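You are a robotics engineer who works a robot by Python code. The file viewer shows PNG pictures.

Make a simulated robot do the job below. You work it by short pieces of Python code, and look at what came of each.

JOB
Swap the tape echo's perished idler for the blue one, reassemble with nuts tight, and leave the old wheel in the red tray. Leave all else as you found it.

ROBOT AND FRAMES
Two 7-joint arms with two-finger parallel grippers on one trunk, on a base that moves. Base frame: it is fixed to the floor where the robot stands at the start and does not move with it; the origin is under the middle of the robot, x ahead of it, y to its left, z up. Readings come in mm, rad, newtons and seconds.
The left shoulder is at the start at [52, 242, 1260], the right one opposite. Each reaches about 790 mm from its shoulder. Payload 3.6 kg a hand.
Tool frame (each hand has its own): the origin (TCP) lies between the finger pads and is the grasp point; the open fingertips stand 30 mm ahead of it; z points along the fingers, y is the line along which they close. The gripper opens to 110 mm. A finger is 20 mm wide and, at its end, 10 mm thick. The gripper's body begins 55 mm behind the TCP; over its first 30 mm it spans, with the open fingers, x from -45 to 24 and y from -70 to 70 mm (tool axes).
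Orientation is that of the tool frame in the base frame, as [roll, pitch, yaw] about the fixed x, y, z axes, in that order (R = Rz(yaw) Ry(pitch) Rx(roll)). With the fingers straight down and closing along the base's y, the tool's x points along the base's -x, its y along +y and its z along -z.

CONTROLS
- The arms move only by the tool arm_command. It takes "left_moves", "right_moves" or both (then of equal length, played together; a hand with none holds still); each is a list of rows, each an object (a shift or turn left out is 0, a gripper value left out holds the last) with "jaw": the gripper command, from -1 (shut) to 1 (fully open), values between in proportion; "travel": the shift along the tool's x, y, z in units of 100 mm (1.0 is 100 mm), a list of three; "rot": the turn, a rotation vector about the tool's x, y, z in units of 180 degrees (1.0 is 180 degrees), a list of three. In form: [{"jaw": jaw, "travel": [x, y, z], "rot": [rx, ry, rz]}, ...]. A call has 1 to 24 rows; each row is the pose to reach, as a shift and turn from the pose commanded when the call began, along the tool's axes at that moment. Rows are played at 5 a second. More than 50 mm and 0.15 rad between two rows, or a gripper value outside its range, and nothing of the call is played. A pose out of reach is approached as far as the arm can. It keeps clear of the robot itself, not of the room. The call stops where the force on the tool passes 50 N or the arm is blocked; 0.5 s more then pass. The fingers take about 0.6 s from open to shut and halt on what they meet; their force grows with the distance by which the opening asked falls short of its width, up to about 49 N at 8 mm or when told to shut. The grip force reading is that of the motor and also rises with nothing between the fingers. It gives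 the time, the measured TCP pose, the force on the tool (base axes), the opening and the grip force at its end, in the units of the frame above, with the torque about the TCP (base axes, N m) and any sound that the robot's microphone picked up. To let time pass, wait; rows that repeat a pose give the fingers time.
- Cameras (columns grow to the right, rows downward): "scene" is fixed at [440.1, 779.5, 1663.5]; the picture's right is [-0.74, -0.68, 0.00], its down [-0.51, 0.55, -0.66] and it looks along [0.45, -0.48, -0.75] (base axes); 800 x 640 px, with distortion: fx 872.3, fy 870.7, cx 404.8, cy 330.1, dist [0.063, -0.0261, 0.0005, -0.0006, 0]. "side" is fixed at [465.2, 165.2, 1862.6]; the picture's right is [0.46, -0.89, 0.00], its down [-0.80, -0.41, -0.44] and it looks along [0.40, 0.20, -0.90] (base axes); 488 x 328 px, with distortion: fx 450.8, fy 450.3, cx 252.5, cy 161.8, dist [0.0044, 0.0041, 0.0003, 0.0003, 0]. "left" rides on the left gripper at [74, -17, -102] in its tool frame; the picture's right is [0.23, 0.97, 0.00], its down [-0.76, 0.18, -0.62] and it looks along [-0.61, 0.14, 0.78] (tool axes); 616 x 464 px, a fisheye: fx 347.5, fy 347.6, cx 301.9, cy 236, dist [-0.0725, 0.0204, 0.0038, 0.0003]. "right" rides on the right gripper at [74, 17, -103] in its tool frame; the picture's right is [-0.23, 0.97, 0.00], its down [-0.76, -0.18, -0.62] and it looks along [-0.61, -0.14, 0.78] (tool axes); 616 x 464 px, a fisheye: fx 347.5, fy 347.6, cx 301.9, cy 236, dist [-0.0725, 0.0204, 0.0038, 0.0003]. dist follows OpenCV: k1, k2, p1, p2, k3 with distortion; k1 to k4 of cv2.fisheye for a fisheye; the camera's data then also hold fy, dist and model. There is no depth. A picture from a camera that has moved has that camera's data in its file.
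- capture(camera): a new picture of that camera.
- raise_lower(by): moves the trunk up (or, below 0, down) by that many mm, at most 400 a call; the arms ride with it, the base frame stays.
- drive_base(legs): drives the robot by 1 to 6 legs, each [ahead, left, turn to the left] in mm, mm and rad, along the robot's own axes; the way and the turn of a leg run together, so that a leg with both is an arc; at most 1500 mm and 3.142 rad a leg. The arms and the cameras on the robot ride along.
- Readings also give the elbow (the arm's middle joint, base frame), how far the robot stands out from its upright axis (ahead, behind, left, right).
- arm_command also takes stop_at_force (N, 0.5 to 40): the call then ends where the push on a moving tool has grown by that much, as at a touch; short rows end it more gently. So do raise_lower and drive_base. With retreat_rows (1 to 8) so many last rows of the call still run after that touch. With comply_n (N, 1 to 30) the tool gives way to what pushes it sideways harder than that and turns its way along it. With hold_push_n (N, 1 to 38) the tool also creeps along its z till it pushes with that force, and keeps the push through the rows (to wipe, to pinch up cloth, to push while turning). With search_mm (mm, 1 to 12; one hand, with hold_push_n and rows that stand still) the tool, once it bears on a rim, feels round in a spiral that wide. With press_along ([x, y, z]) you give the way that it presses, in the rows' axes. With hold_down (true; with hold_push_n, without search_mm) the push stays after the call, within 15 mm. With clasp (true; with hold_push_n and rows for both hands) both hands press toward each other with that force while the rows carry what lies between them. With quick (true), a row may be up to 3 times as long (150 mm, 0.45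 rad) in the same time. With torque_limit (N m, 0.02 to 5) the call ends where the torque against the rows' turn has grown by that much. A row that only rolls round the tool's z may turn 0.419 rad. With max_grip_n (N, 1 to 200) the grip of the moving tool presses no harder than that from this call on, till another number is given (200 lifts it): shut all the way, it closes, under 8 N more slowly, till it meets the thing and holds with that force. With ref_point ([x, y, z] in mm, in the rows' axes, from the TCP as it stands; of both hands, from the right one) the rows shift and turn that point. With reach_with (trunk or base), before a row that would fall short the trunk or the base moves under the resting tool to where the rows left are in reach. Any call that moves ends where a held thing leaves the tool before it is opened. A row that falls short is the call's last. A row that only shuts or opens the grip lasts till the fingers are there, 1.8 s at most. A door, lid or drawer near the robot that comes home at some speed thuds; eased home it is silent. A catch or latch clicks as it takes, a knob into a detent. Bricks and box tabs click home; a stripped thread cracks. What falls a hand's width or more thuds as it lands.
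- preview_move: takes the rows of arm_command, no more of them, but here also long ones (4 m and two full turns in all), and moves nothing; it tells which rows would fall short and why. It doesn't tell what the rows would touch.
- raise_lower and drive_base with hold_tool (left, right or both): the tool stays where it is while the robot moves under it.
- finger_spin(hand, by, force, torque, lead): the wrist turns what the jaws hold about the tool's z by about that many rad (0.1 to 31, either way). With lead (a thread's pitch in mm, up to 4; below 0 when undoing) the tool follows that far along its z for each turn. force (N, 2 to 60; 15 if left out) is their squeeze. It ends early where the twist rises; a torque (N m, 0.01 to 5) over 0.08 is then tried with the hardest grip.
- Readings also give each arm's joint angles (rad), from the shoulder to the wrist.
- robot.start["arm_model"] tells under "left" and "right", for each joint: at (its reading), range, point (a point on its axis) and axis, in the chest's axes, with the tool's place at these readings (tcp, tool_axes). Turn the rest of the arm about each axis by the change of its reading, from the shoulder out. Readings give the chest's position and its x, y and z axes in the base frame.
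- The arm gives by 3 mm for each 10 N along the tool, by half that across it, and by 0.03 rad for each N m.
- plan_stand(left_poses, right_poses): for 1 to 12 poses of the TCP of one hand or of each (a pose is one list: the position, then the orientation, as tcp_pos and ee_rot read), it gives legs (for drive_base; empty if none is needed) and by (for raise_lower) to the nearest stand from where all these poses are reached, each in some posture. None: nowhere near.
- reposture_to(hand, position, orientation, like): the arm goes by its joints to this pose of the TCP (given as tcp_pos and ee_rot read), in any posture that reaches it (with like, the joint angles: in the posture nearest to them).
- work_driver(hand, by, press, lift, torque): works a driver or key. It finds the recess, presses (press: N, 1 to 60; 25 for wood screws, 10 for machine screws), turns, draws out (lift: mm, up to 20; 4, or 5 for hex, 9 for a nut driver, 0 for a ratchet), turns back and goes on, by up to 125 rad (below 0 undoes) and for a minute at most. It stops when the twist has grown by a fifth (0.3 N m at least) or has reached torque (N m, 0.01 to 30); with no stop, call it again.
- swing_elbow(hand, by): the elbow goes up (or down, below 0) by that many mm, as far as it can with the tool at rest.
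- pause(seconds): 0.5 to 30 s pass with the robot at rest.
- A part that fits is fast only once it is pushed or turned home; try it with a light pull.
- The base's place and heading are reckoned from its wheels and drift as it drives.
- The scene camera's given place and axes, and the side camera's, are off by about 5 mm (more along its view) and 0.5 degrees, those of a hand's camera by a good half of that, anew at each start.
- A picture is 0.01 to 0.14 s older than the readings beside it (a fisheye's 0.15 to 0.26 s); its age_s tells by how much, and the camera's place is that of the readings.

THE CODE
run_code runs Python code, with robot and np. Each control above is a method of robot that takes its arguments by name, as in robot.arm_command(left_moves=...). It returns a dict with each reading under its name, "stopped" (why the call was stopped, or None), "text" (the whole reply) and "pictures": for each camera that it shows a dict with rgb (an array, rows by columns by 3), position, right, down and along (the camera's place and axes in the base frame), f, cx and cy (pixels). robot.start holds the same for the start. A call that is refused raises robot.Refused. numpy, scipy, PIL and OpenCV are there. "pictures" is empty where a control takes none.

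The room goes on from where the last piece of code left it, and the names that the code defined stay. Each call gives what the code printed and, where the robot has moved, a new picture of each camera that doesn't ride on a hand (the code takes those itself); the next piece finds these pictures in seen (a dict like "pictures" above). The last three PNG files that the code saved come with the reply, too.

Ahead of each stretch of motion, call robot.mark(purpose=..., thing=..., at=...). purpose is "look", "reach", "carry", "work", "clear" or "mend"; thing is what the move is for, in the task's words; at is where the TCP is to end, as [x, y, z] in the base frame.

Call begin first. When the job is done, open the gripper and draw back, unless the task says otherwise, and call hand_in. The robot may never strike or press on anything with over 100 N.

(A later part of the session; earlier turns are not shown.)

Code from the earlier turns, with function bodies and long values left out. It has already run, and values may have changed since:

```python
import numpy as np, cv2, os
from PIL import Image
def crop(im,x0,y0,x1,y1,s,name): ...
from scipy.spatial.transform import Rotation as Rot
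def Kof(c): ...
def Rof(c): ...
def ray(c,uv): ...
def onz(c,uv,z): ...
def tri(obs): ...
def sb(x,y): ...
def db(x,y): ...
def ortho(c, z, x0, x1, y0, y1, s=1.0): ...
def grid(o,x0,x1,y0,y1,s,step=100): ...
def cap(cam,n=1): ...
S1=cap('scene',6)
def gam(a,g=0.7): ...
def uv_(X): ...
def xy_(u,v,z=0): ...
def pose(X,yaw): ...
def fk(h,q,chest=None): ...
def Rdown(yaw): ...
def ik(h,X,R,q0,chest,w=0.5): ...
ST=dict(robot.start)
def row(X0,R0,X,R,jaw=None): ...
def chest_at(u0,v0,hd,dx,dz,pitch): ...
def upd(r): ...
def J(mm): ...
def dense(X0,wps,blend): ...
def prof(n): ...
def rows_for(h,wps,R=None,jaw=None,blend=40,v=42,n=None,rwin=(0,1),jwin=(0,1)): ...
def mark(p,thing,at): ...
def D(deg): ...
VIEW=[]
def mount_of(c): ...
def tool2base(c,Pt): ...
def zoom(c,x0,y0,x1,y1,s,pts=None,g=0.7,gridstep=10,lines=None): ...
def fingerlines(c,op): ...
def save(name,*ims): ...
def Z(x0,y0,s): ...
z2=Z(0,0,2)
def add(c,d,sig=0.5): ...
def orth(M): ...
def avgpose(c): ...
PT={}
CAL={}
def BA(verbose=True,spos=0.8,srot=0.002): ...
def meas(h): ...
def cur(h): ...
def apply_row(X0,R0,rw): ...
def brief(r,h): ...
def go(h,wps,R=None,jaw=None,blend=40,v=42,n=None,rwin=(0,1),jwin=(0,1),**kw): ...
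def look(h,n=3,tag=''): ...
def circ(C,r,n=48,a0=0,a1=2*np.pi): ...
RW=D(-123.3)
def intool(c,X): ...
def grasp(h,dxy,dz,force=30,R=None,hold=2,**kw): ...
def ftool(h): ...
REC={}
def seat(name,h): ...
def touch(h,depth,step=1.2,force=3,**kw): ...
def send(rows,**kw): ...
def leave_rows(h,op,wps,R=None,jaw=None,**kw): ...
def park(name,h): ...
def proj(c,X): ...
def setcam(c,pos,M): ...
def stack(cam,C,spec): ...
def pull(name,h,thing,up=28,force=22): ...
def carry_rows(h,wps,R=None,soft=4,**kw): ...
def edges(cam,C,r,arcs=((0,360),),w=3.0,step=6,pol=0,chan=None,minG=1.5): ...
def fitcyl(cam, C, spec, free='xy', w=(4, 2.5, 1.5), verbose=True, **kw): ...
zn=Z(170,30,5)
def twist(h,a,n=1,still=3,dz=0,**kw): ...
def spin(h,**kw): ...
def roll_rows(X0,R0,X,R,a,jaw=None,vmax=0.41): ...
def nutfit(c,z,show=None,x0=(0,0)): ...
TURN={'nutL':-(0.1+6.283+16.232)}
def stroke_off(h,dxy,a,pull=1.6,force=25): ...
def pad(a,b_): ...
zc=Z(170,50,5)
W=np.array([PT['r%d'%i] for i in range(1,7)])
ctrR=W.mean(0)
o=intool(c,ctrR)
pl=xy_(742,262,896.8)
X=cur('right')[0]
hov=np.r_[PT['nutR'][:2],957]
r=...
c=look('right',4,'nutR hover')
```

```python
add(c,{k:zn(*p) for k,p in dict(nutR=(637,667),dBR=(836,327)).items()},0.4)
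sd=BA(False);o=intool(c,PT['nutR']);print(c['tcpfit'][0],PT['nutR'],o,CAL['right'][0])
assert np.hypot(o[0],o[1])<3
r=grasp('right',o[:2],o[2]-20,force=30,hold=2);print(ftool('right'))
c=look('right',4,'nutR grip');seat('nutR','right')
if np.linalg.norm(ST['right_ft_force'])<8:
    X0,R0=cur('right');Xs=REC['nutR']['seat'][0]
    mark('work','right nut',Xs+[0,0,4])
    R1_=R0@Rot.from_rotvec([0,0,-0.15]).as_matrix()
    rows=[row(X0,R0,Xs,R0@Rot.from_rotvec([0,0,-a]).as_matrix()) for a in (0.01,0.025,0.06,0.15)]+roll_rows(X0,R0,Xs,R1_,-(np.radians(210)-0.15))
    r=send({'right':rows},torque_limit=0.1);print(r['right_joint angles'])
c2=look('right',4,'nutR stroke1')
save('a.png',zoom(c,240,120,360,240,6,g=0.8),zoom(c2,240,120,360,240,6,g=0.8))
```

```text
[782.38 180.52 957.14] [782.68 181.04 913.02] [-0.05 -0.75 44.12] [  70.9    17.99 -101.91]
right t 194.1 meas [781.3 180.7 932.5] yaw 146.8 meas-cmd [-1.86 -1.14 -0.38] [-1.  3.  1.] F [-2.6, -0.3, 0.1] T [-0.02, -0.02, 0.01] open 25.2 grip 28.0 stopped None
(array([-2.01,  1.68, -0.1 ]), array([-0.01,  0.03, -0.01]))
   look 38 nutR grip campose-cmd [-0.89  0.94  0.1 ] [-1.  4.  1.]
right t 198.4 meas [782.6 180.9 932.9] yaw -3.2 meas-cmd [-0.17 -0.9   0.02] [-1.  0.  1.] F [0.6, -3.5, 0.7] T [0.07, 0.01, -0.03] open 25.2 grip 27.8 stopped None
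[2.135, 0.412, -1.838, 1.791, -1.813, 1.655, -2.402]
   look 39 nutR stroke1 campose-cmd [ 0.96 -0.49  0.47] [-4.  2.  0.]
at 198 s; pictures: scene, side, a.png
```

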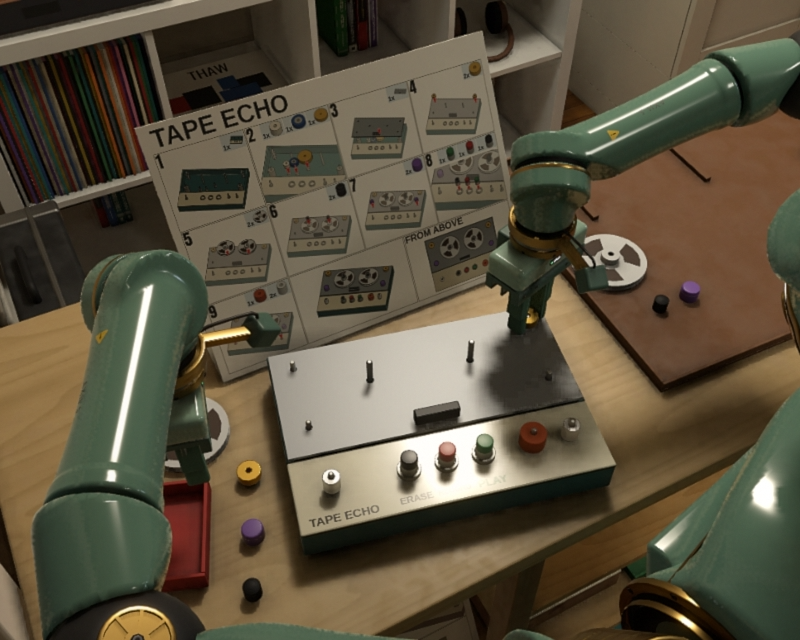

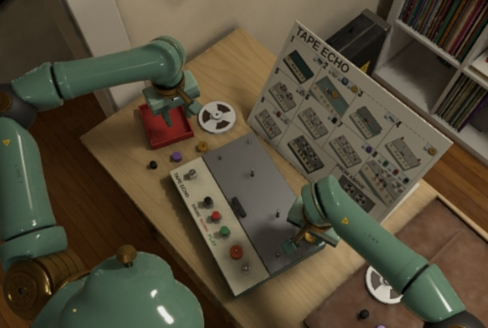

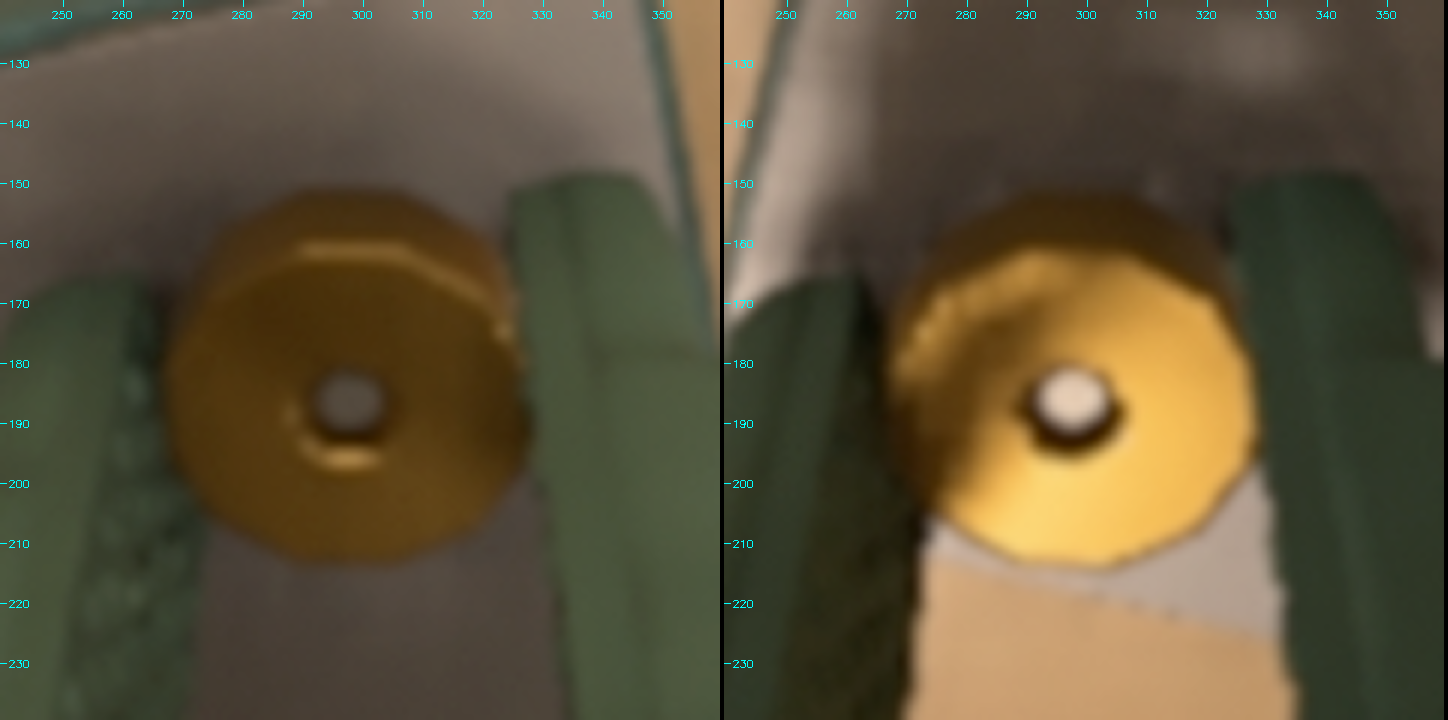

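```python
TURN['nutR']=-np.radians(210)
def back(h,a,dz,op=34,dxy=(0,0)):
    X0,R0=cur(h);X=X0+[dxy[0],dxy[1],dz];s0=0.1*np.sign(a);R1_=R0@Rot.from_rotvec([0,0,s0]).as_matrix()
    rows=[row(X0,R0,X0,R0,J(op)),row(X0,R0,X,R1_)]+roll_rows(X0,R0,X,R1_,a-s0)
    return send({h:rows})
def stroke_off(h,a,pull=2.0,force=25):
    X0,R0=cur(h);Xp=X0+[0,0,pull];R1_=R0@Rot.from_rotvec([0,0,-0.1]).as_matrix()
    rows=[row(X0,R0,X0,R0,-1),row(X0,R0,Xp,R1_)]+roll_rows(X0,R0,Xp,R1_,a+0.1)
    rows+=[rows[-1]]*2
    r=send({h:rows},max_grip_n=force);print('  q7',r[h+'_joint angles'][6],'mean',r.get(h+'_mean force'));return r
dz=0.58;ims=[]
for i in range(3):
    back('right',np.radians(270),dz)
    r=stroke_off('right',-np.radians(270));TURN['nutR']-=np.radians(270)
    c=look('right',2,'nutR s%d'%i);ims.append(zoom(c,255,140,345,230,5,g=0.8))
    dz=0.75-2.0
    print('turns',TURN['nutR']/2/np.pi)
    if r['stopped'] or r['right_mean force'][2]>-1.6: break
save('a.png',*ims)
```

```text
right t 202.3 meas [781.1 180.6 934.8] yaw 86.6 meas-cmd [-1.67 -1.2   1.34] [-1.  1. -3.] F [0.6, 0.4, -0.8] T [0.02, 0.01, 0.01] open 34.1 grip 0.1 stopped None
right t 206.4 meas [781.3 180.6 934.8] yaw -3.2 meas-cmd [-1.47 -1.2  -0.66] [ 0. -3.  2.] F [-0.3, -2.0, -3.7] T [0.01, 0.02, 0.01] open 25.1 grip 22.5 stopped None
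  q7 -2.398 mean [-0.04, -2.27, -2.89]
   look 40 nutR s0 campose-cmd [0.74 0.32 0.04] [-1. -4.  1.]
turns -1.3333333333333335
right t 210.5 meas [781.9 182.  933.5] yaw 86.5 meas-cmd [-0.87  0.2  -0.71] [ 3.  4. -4.] F [0.4, 0.2, -0.3] T [-0.02, 0.01, 0.0] open 34.1 grip 0.0 stopped None
right t 214.6 meas [782.  180.9 935.5] yaw -3.1 meas-cmd [-0.77 -0.9  -0.71] [1. 2. 4.] F [0.4, -1.3, -3.1] T [0.0, -0.06, 0.01] open 24.9 grip 22.4 stopped None
  q7 -2.402 mean [0.31, -2.12, -3.29]
   look 41 nutR s1 campose-cmd [ 0.08 -0.48 -1.96] [0. 2. 3.]
turns -2.0833333333333335
right t 218.9 meas [782.8 181.6 935.3] yaw 86.3 meas-cmd [ 0.03 -0.2   0.34] [ 0.  6. -7.] F [-0.5, 1.2, 0.4] T [-0.03, -0.03, -0.03] open 33.7 grip 0.0 stopped None
right t 223.1 meas [781.3 180.9 934.9] yaw -3.4 meas-cmd [-1.47 -0.9  -2.06] [ 4. -0. -1.] F [2.2, 0.0, -3.0] T [-0.04, -0.03, -0.04] open 25.0 grip 22.2 stopped None
  q7 -2.396 mean [2.4, 0.1, -3.27]
   look 42 nutR s2 campose-cmd [1.29 0.2  0.39] [ 3. -1.  1.]
turns -2.8333333333333335
at 223 s; pictures: scene, side, a.png
```

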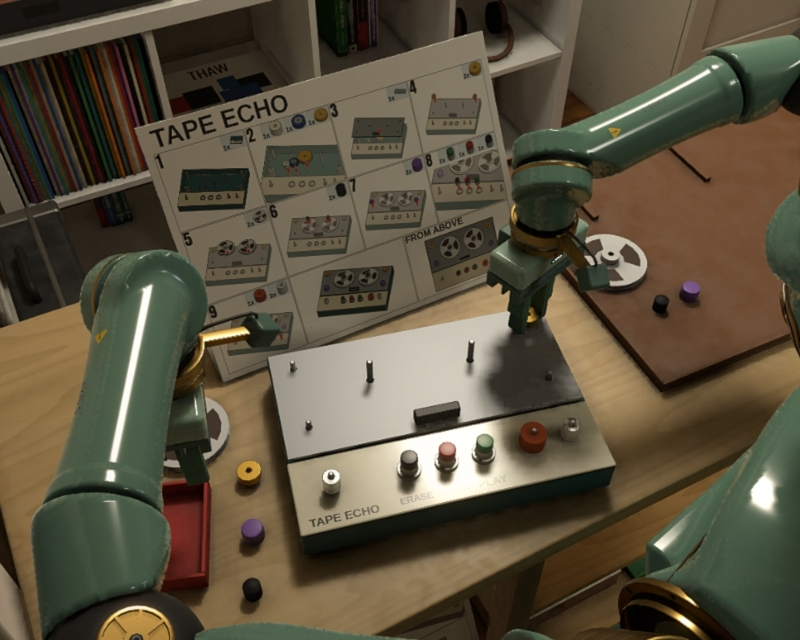

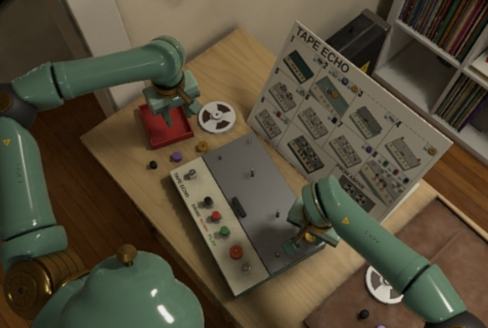

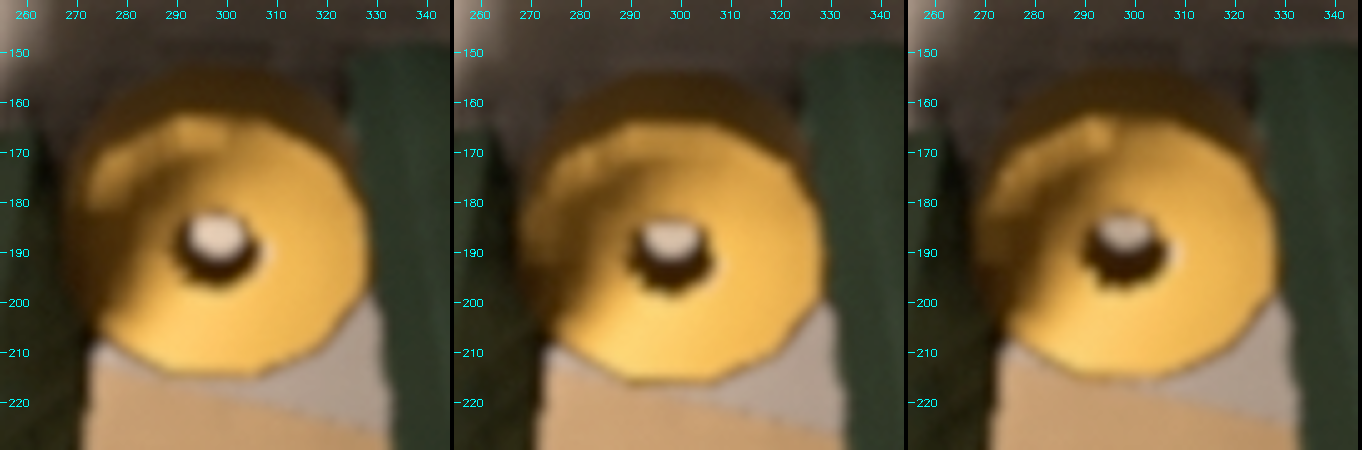

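```python
ims=[]
for i in range(3,6):
    back('right',np.radians(270),0.75-2.0)
    r=stroke_off('right',-np.radians(270));TURN['nutR']-=np.radians(270)
    c=look('right',2,'nutR s%d'%i);ims.append(zoom(c,255,140,345,230,5,g=0.8))
    print('turns',TURN['nutR']/2/np.pi)
    if r['stopped'] or r['right_mean force'][2]>-1.6: break
save('a.png',*ims)
```

```text
right t 227.0 meas [781.9 181.7 935.3] yaw 86.6 meas-cmd [-0.87 -0.1  -0.41] [ 4.  0. -2.] F [-0.9, -0.4, 0.1] T [0.0, -0.01, 0.0] open 34.0 grip 0.0 stopped None
right t 231.1 meas [781.7 181.1 936.1] yaw -3.5 meas-cmd [-1.07 -0.7  -1.61] [-2. -3. -3.] F [2.2, -0.1, -3.0] T [-0.03, -0.06, 0.03] open 24.6 grip 22.3 stopped None
  q7 -2.393 mean [1.64, -0.21, -2.46]
   look 43 nutR s3 campose-cmd [ 1.23 -0.08 -1.85] [-3. -4. -1.]
turns -3.583333333333333
right t 235.0 meas [782.1 181.5 936.2] yaw 86.6 meas-cmd [-0.67 -0.3  -0.26] [-2.  3. -3.] F [0.5, 0.2, 0.0] T [0.02, -0.05, 0.0] open 34.1 grip 0.0 stopped None
right t 239.2 meas [783.1 181.9 939.3] yaw -3.0 meas-cmd [0.33 0.1  0.84] [ 1. -0.  6.] F [2.6, 0.1, 0.4] T [-0.01, -0.08, -0.02] open 25.0 grip 22.5 stopped None
  q7 -2.403 mean [2.49, -0.43, -0.37]
   look 44 nutR s4 campose-cmd [1.27 0.23 0.51] [-0. -2.  5.]
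turns -4.333333333333333
at 239 s; pictures: scene, side, a.png
```

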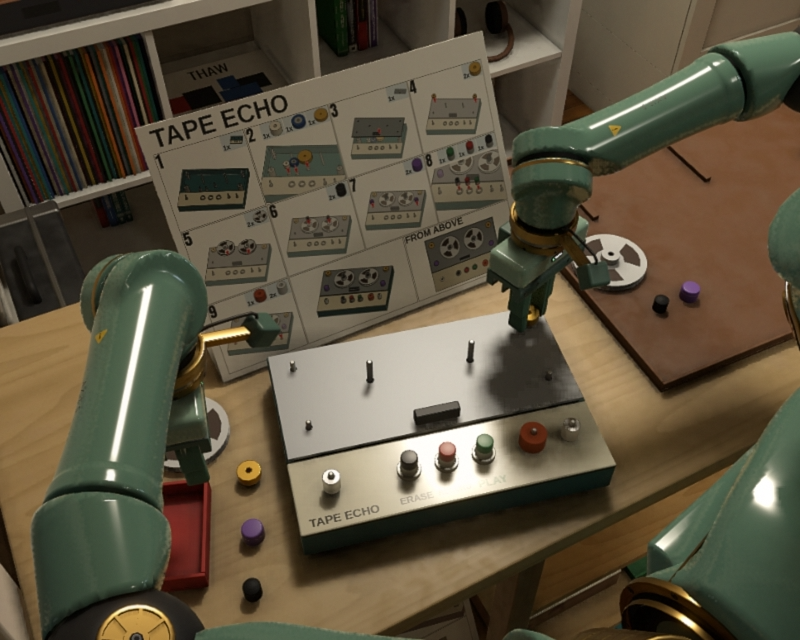

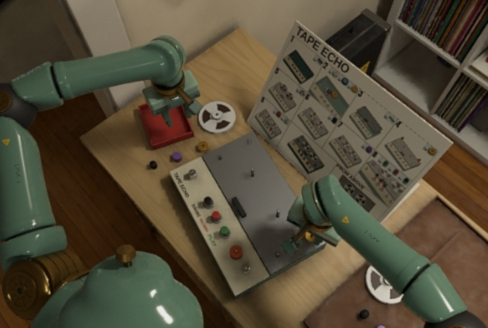

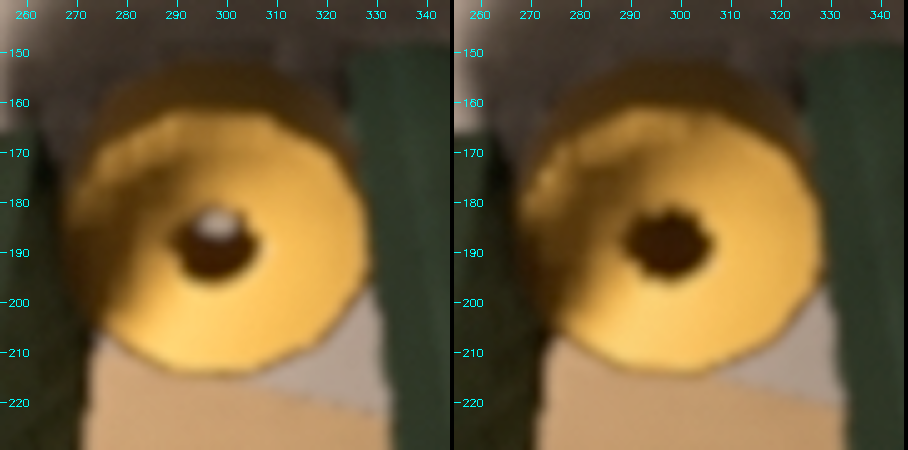

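```python
REC['nutR']['offview']=VIEW[-1];REC['nutR']['off']=cur('right')
X0,R0=cur('right')
mark('work','right nut',X0+[0,0,20])
r=send({'right':[row(X0,R0,X0+[0.3,0,z],R0) for z in [1.5,3.5,7,11,15,19,21]]},stop_at_force=5)
c=look('right',4,'nutR lifted');REC['nutR']['upview']=c;REC['nutR']['up']=cur('right')
ims=[zoom(c,220,100,380,250,5,g=0.8)]
if not r['stopped']:
    X=cur('right')[0];pl=xy_(630,380,882.8)
    mark('carry','right nut',pl)
    r=send({'right':carry_rows('right',[np.r_[pl[:2],X[2]+3],pl],D(-63.3),blend=30,v=30,rwin=(0,0.9))})
    c=look('right',3,'nutR on table');ims.append(zoom(c,140,50,460,300,3,g=0.8))
save('a.png',*ims)
```

```text
right t 241.0 meas [782.4 182.4 959.9] yaw -3.1 meas-cmd [-0.67  0.6   0.44] [-2.  3.  3.] F [0.0, -0.5, -0.5] T [-0.02, -0.01, 0.02] open 25.0 grip 22.2 stopped None
   look 45 nutR lifted campose-cmd [1.1  1.41 0.34] [-2.  2.  3.]
right t 244.0 meas [718.7 141.  883.6] yaw -63.1 meas-cmd [-3.27 -0.61  0.8 ] [1. 2. 3.] F [-0.5, 0.1, -0.7] T [0.0, -0.03, -0.02] open 25.0 grip 21.7 stopped None
   look 46 nutR on table campose-cmd [-1.39 -0.28 -0.06] [-1.  1.  3.]
at 244 s; pictures: scene, side, a.png
```

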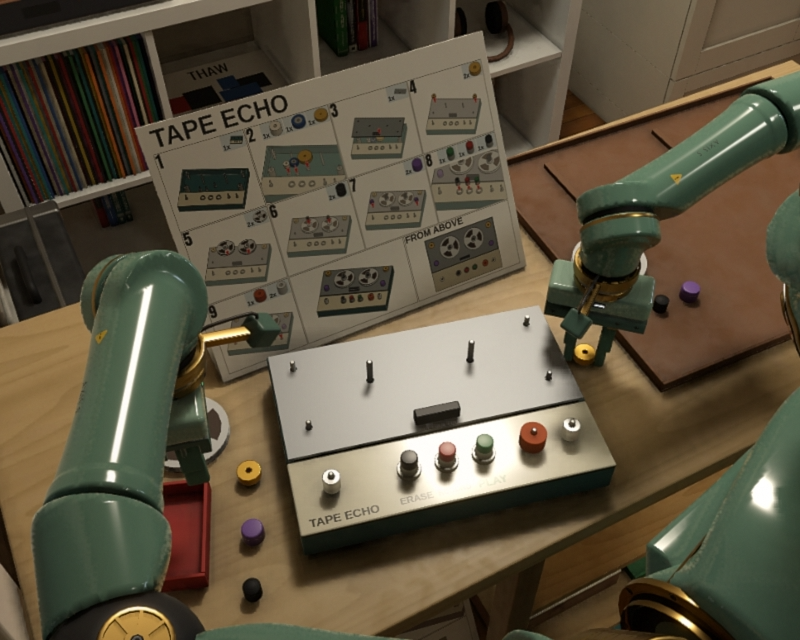

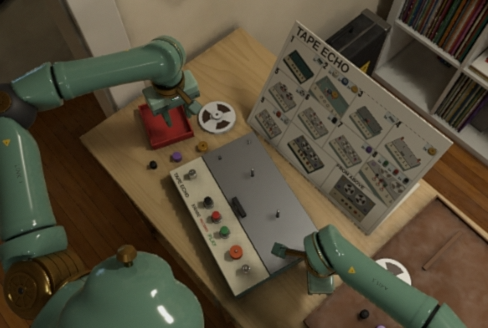

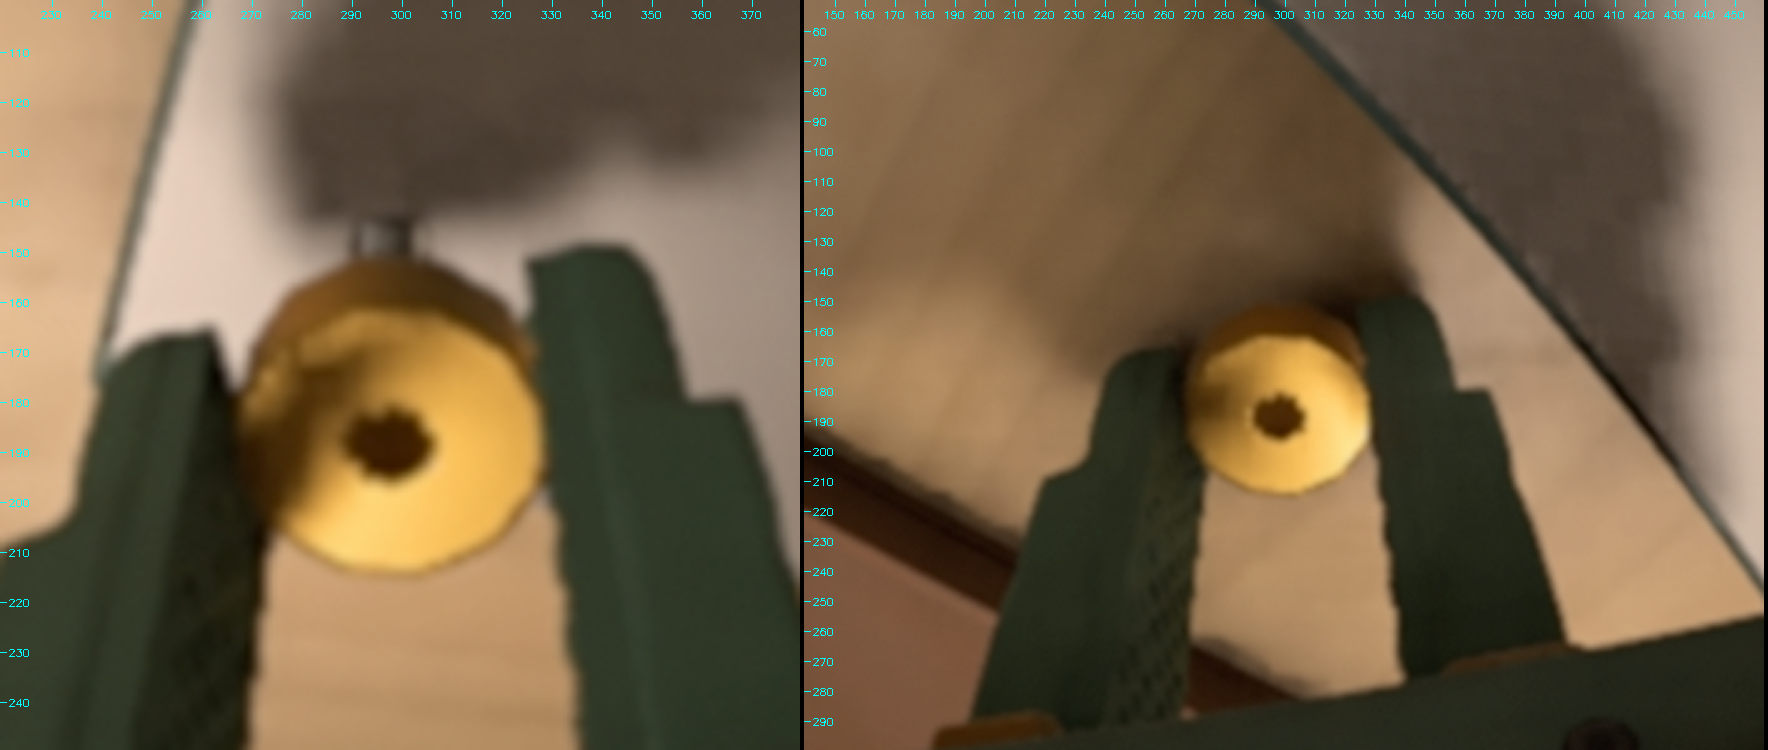

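```python
r=touch('right',3.2,step=0.8,force=2.5);c=look('right',3,'nutR on table')
park('nutR','right')
HC=np.mean([PT[k] for k in('hFL','hBL','hBR','hFR')],0);print(HC)
X=cur('right')[0];hov=np.r_[HC[:2],962]
mark('reach','deck plate',hov-[0,0,30])
r=send({'right':leave_rows('right',40,[np.r_[X[:2],982],np.r_[hov[:2],982],hov],RW,jaw=32,blend=40,rwin=(0.15,0.95),jwin=(0.3,1))})
print(r['right_joint angles'])
c=look('right',4,'handle hover')
save('a.png',zoom(c,190,60,450,300,5,g=0.6,pts=proj(c['cal'],[PT[k] for k in('hFL','hBL','hBR','hFR')])))
crop(gam(c['rgb'],.8),0,0,616,464,2,'b.png')
```

```text
right t 245.2 meas [720.8 141.6 883.4] yaw -63.1 meas-cmd [-1.17 -0.01  0.6 ] [1. 2. 3.] F [0.5, -0.3, -0.9] T [0.03, -0.01, 0.01] open 25.0 grip 22.2 stopped stopped in row 3 (right hand): the force on the tool changed by as much as was asked; the commanded pose now lies on the row's line, as far along as the tool got
   >> stopped in row 3 (right hand): the force on the tool changed by as much as was asked; the commanded pose now lies on the row's line, as far along as the tool got
   look 47 nutR on table campose-cmd [-0.22 -0.74  0.72] [2. 2. 6.]
[771.99 352.92 914.02]
right t 248.3 meas [770.6 354.3 962.9] yaw -123.4 meas-cmd [-1.39  1.38  0.9 ] [-1.  2. -3.] F [-0.2, -0.5, -0.5] T [0.03, -0.02, -0.02] open 31.9 grip 0.0 stopped None
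[2.073, -0.072, -1.644, 1.443, -1.887, 1.833, -0.201]
   look 48 handle hover campose-cmd [-1.93 -0.57 -0.47] [-0.  0. -2.]
at 248 s; pictures: scene, side, a.png, b.png
```

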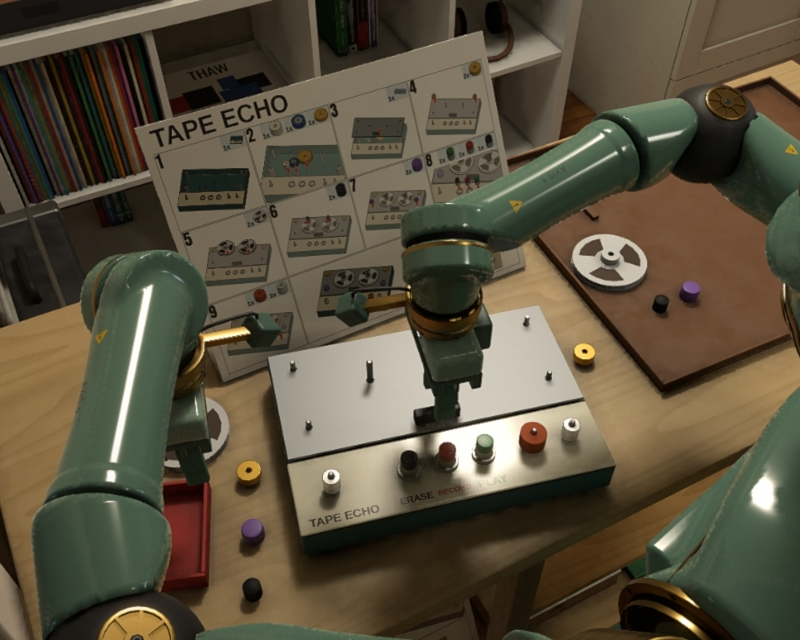

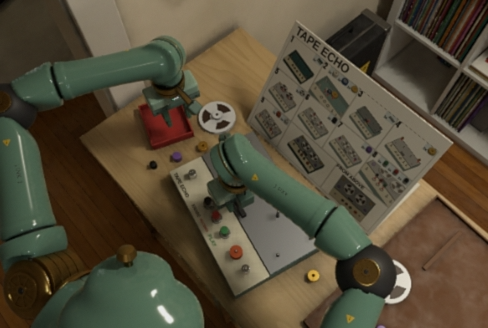

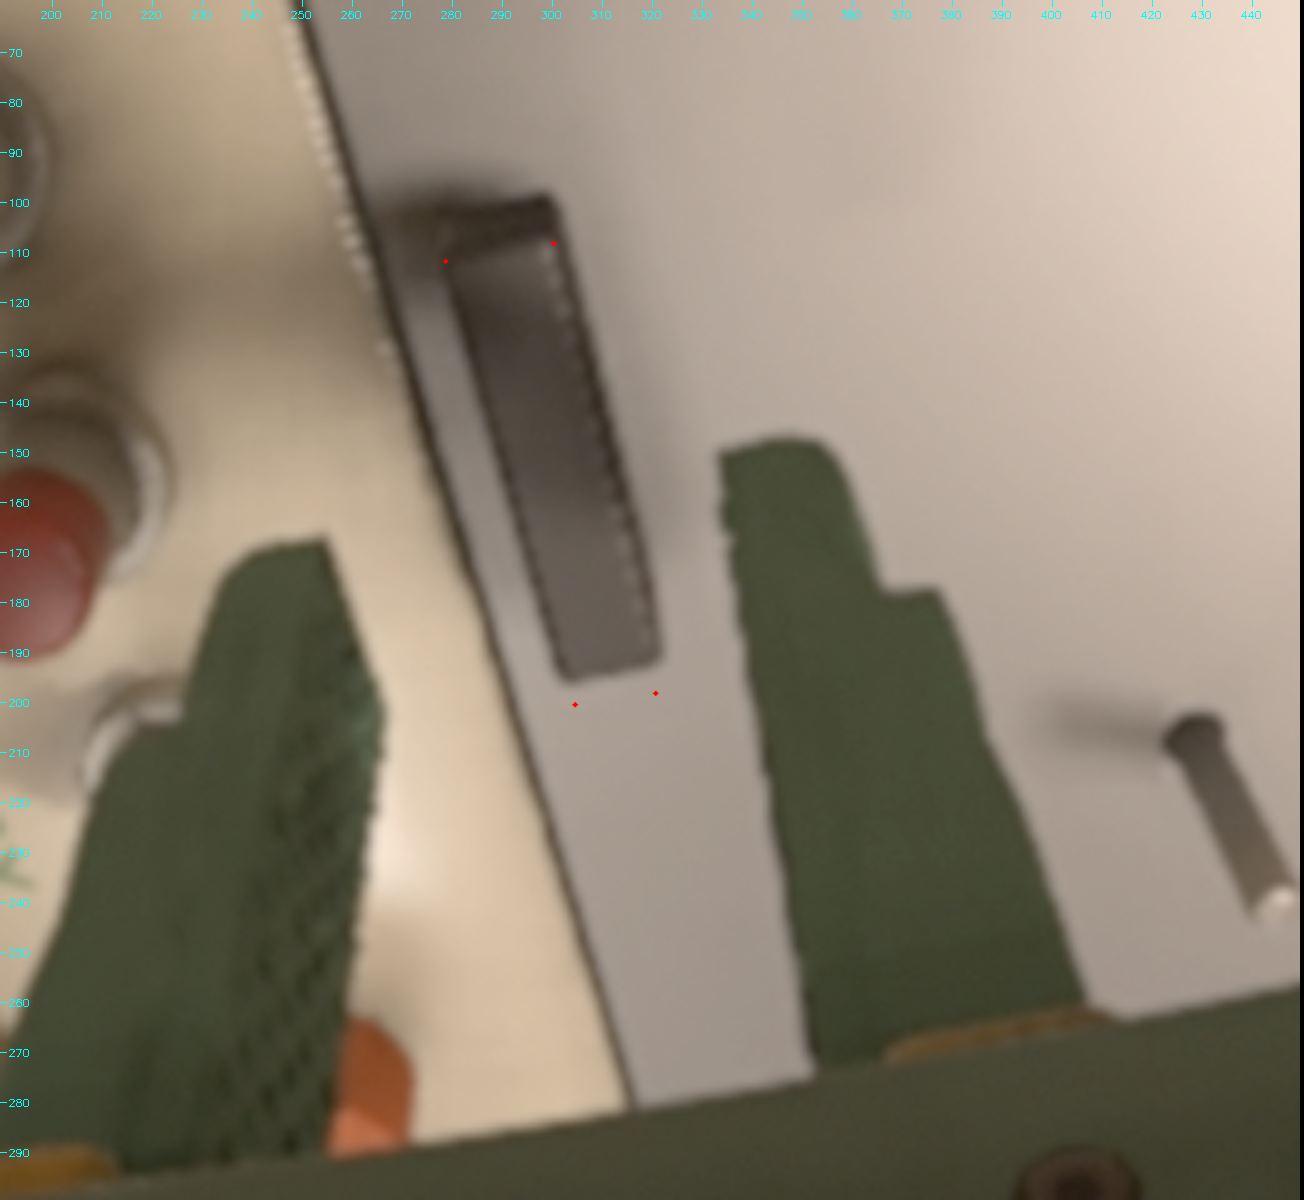

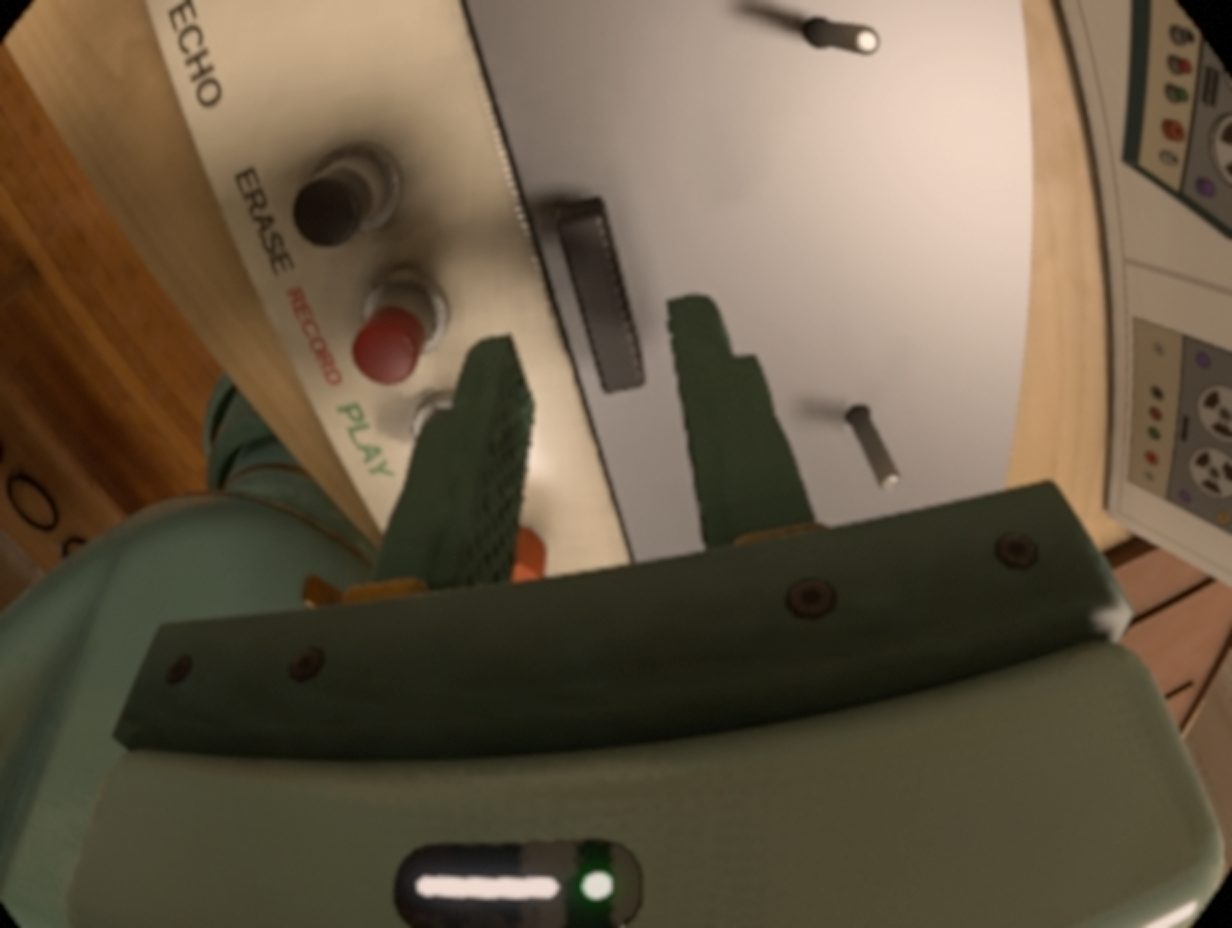

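```python
zh=Z(190,60,5)
hc=[onz(c['tool'],zh(*p),48.2) for p in [(446,264),(556,236),(562,685),(664,662)]];print(np.array(hc),np.mean(hc,0))
for p in [(292,0),(400,345),(500,665),(635,1105)]: print(onz(c['tool'],zh(*p),63.5))
hs=[onz(c['tool'],z2(*p),63.3) for p in [(819,33),(858,415)]];print(hs,hs[0]-hs[1])
S2=cap('scene',6)
save('a.png',zoom(S2,265,335,400,470,8,g=0.9))
save('b.png',zoom(S2,490,295,610,410,8,g=0.9))
save('c.png',zoom(c,385,0,460,45,10,g=0.7),zoom(c,405,190,465,255,10,g=0.7))
```

```text
[[ 25.38  -3.15  48.2 ]
 [ 25.67   7.09  48.2 ]
 [-21.28  -3.4   48.2 ]
 [-20.93   7.3   48.2 ]] [ 2.21  1.96 48.2 ]
[ 51.64 -12.46  63.5 ]
[ 13.3  -12.09  63.5 ]
[-26.49 -11.7   63.5 ]
[-98.77 -11.29  63.5 ]
[array([59.02, 67.25, 63.3 ]), array([-54.09,  67.64,  63.3 ])] [113.11  -0.39   0.  ]
at 248 s; pictures: a.png, b.png, c.png
```

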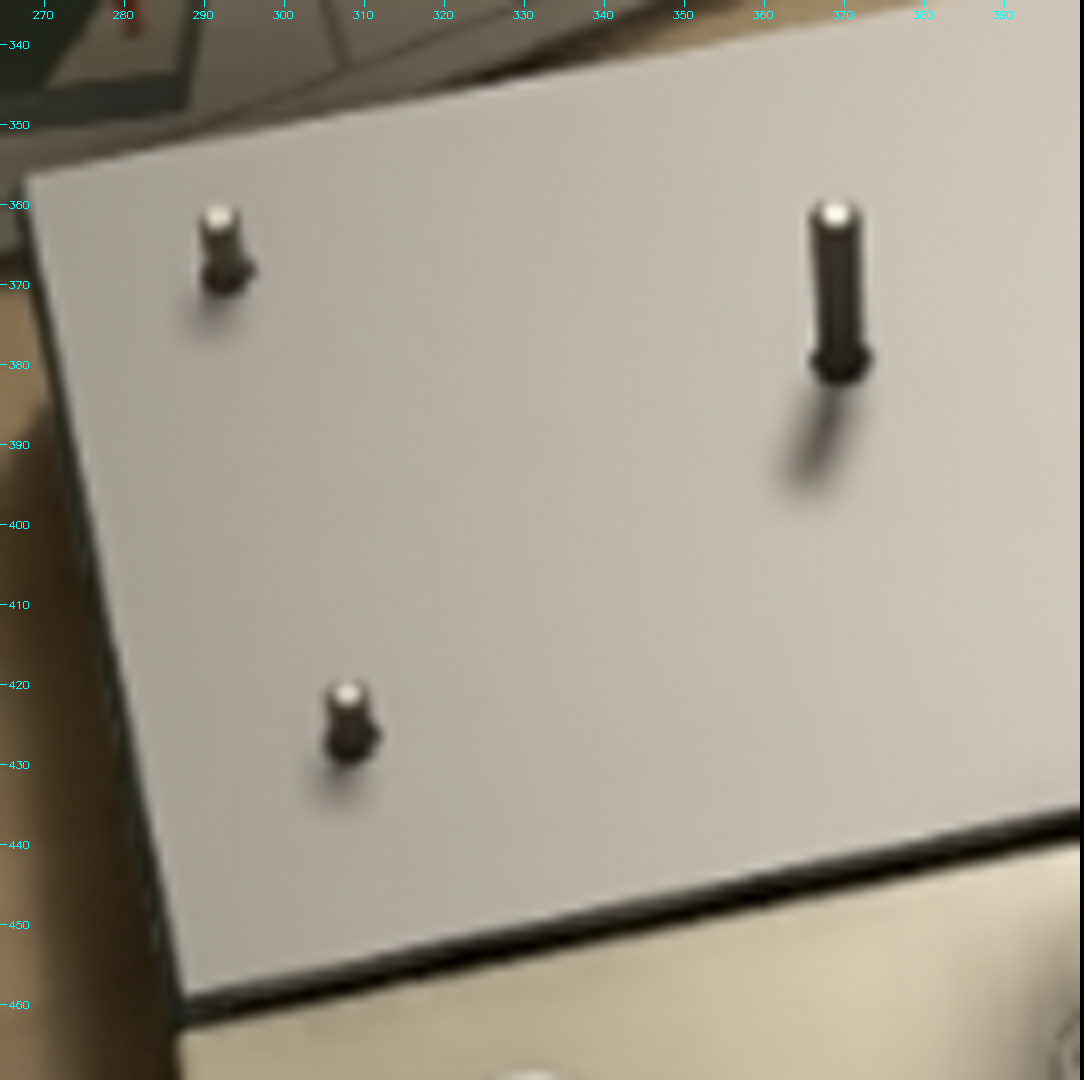

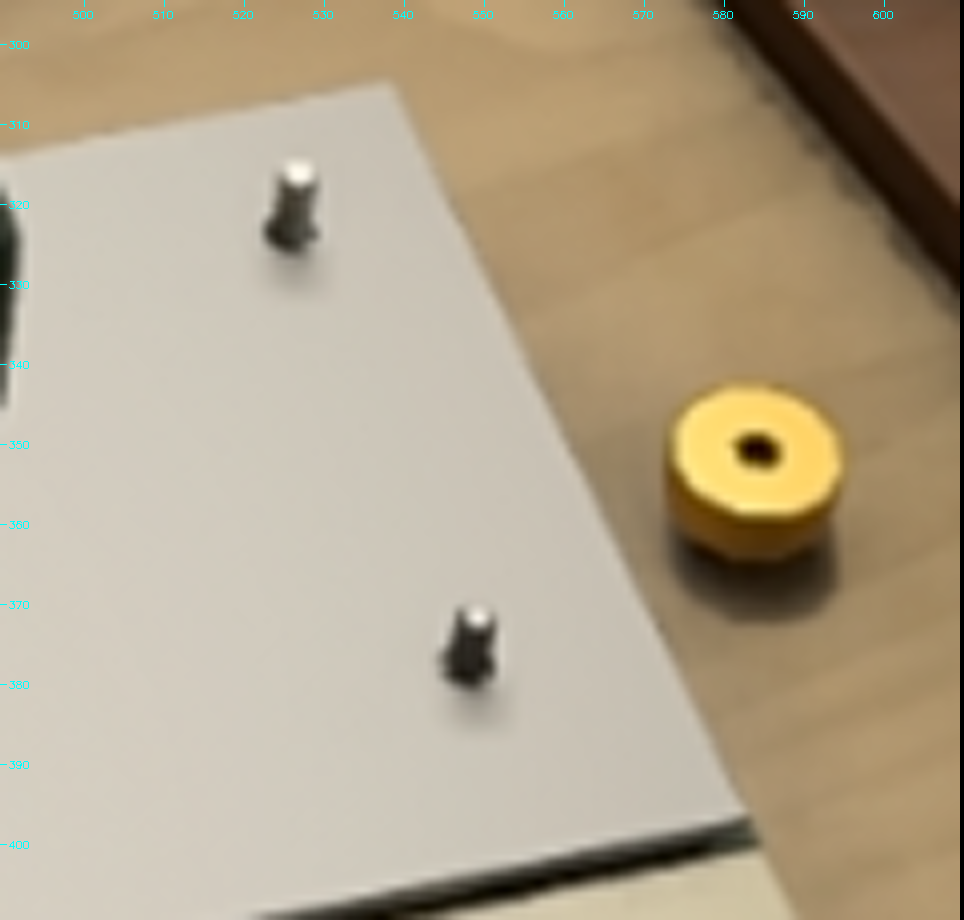

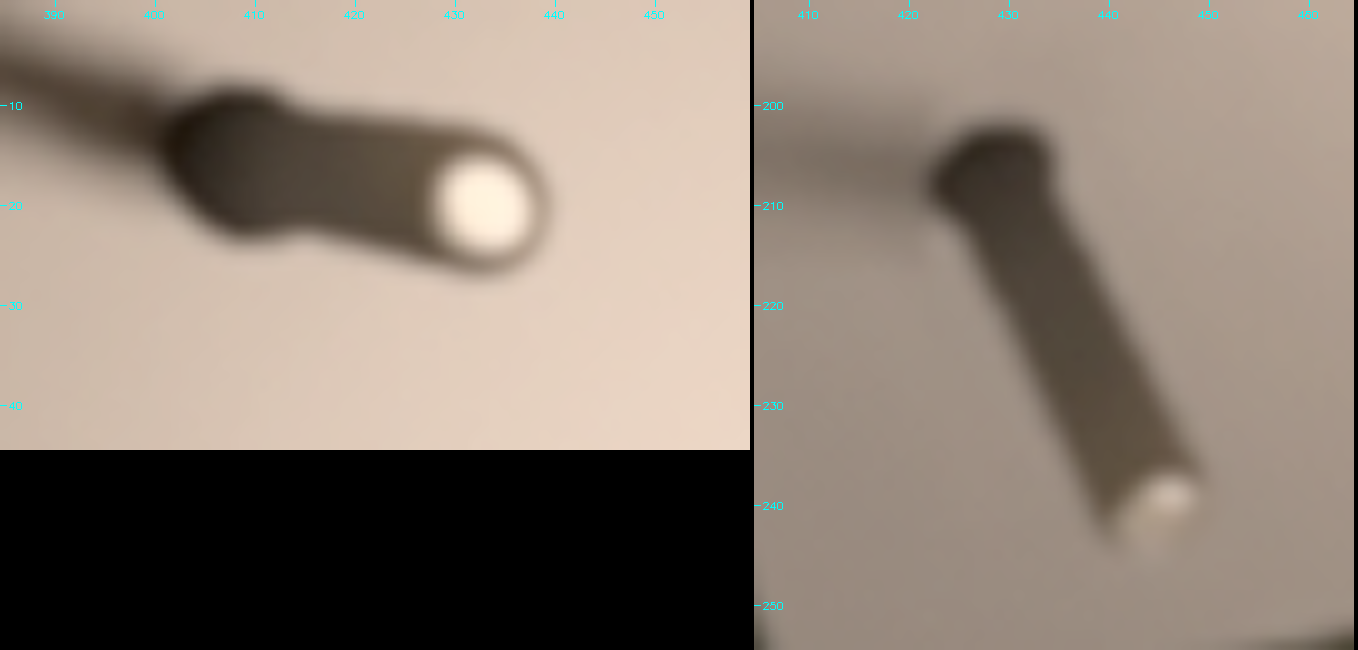

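```python
for z in [63.3,65,67]:
    a,b_=onz(c['tool'],(408.6,15.6),z),onz(c['tool'],(428.3,207.4),z);print(z,a,b_,np.linalg.norm(a-b_))
for z in [28,30,32,34]:
    a,b_=onz(c['tool'],(433.2,20),z),onz(c['tool'],(445.5,240.3),z);print(z,a,b_,np.linalg.norm(a-b_))
za=Z(265,335,8);zb=Z(490,295,8)
SP={'tnL':za(219,217),'hnL':za(226,273),'tsL':za(835,213),'hsL':za(840,361),'tpL':za(347,694),'hpL':za(351,740),'tnR':zb(298,173),'hnR':zb(291,231),'tpR':zb(477,617),'hpR':zb(468,663)}
for k in ['nL','sL','pL','nR','pR']:
    H=onz(S1['fit'],SP['h'+k],899.0)
    zs_=np.arange(900,945,0.25);d=[np.linalg.norm(onz(S1['fit'],SP['t'+k],z)[:2]-H[:2]) for z in zs_]
    print(k,H,zs_[np.argmin(d)],min(d))
print(proj(c['cal'],[[860.2,364.7,899],[796.5,267.6,899]]),proj(c['cal'],[[860.2,364.7,932],[796.5,267.6,932]]))
print(ray(c['tool'],(408.6,15.6)),proj(c['tool'],onz(c['tool'],(408.6,15.6),63.3)))
```

```text
63.3 [59.38 66.98 63.3 ] [-54.14  67.34  63.3 ] 113.52755355657013
65 [59.26 67.49 65.  ] [-55.43  67.85  65.  ] 114.69575404033225
67 [59.12 68.08 67.  ] [-56.95  68.44  67.  ] 116.07010755064064
28 [59.43 66.23 28.  ] [-50.59  66.56  28.  ] 110.01529407383278
30 [59.25 66.97 30.  ] [-52.46  67.31  30.  ] 111.70902705210523
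32 [59.07 67.71 32.  ] [-54.33  68.05  32.  ] 113.40276003037766
34 [58.9  68.46 34.  ] [-56.2  68.8  34. ] 115.09649300865014
nL [934.51 412.46 899.  ] 911.5 0.25586185781968296
sL [859.89 365.38 899.  ] 932.0 0.3723714760226888
pL [863.59 455.12 899.  ] 909.5 0.3630628838752014
nR [782.39 180.93 899.  ] 911.75 0.30443756491331075
pR [715.28 228.4  899.  ] 909.5 0.09301430418192652
[[412.38  15.96]
 [431.05 210.84]] [[437.36  20.31]
 [447.98 245.89]]
[-0.07  0.28  0.96] [408.6  15.6]
at 248 s; pictures: none, as the robot has not moved
```

```python
old=c
c=look('right',4,'handle hover 2');print(c['age_s'],old['age_s'],c['position'],old['position'])
save('c.png',zoom(c,385,0,460,45,10,g=0.7),zoom(c,405,190,465,255,10,g=0.7))
d=np.abs(c['rgb'].astype(int)-old['rgb'].astype(int));print(d.mean(),d.max())
Image.fromarray(np.clip(d*6,0,255).astype(np.uint8)).save('a.png')
```

```text
look 49 handle hover 2 campose-cmd [-1.93 -0.57 -0.47] [-0.  0. -2.]
0.182 0.182 [ 825.   404.8 1064.5] [ 825.   404.8 1064.5]
4.482832092476489 15
at 248 s; pictures: c.png, a.png
```

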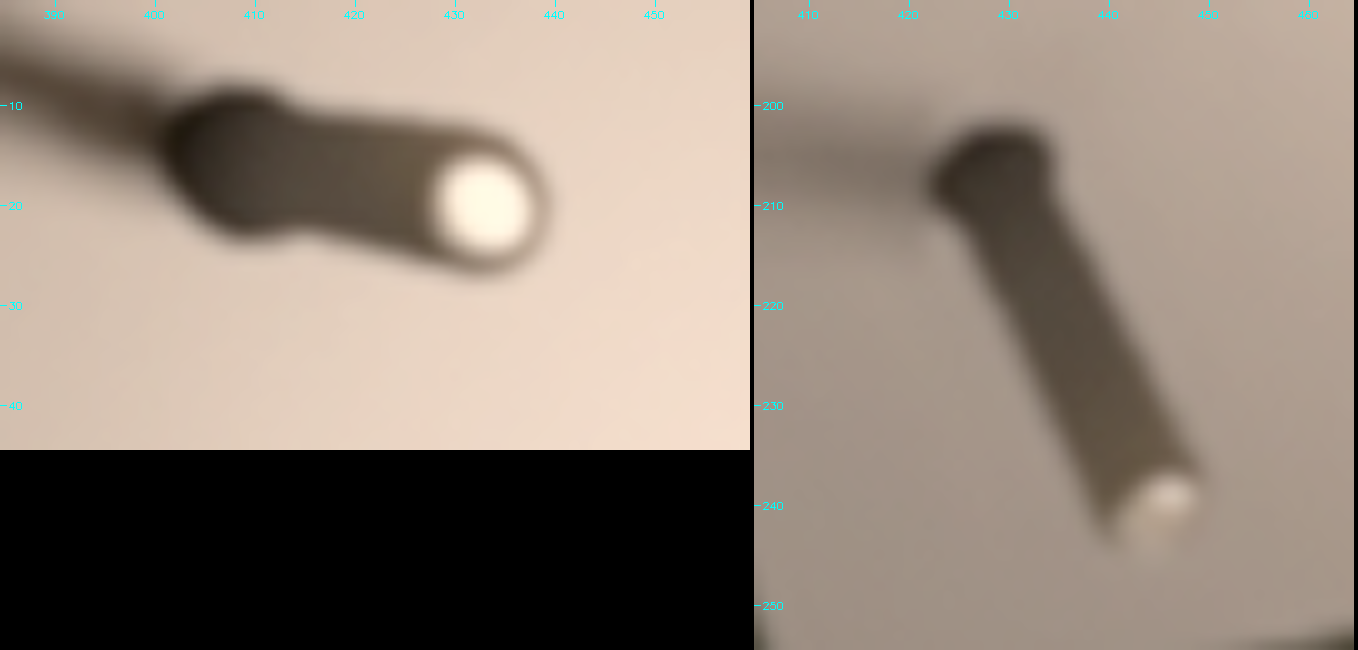

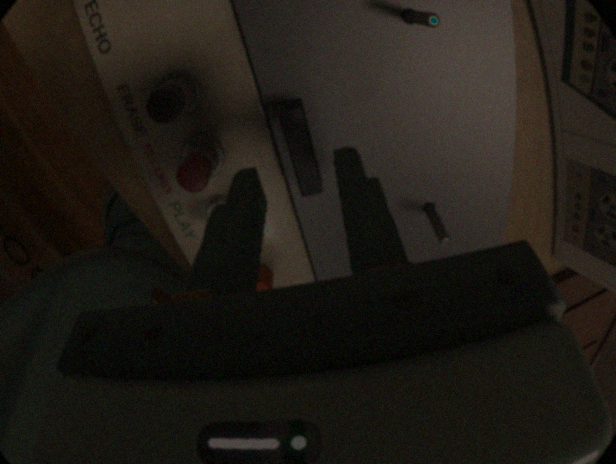

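```python
r=upd(robot.pause(seconds=0.5));brief(r,'right')
old=c;c=look('right',4,'handle hover 3')
save('c.png',zoom(c,385,0,460,45,10,g=0.7),zoom(c,405,190,465,255,10,g=0.7))
```

```text
right t 248.8 meas [770.7 354.2 963.1] yaw -123.3 meas-cmd [-1.29  1.28  1.1 ] [ 1. -0. -1.] F [-0.5, 0.5, -0.5] T [-0.01, 0.02, -0.01] open 31.9 grip 0.1 stopped None
   look 50 handle hover 3 campose-cmd [-1.84 -0.68 -0.32] [ 1. -1. -0.]
at 249 s; pictures: scene, side, c.png
```

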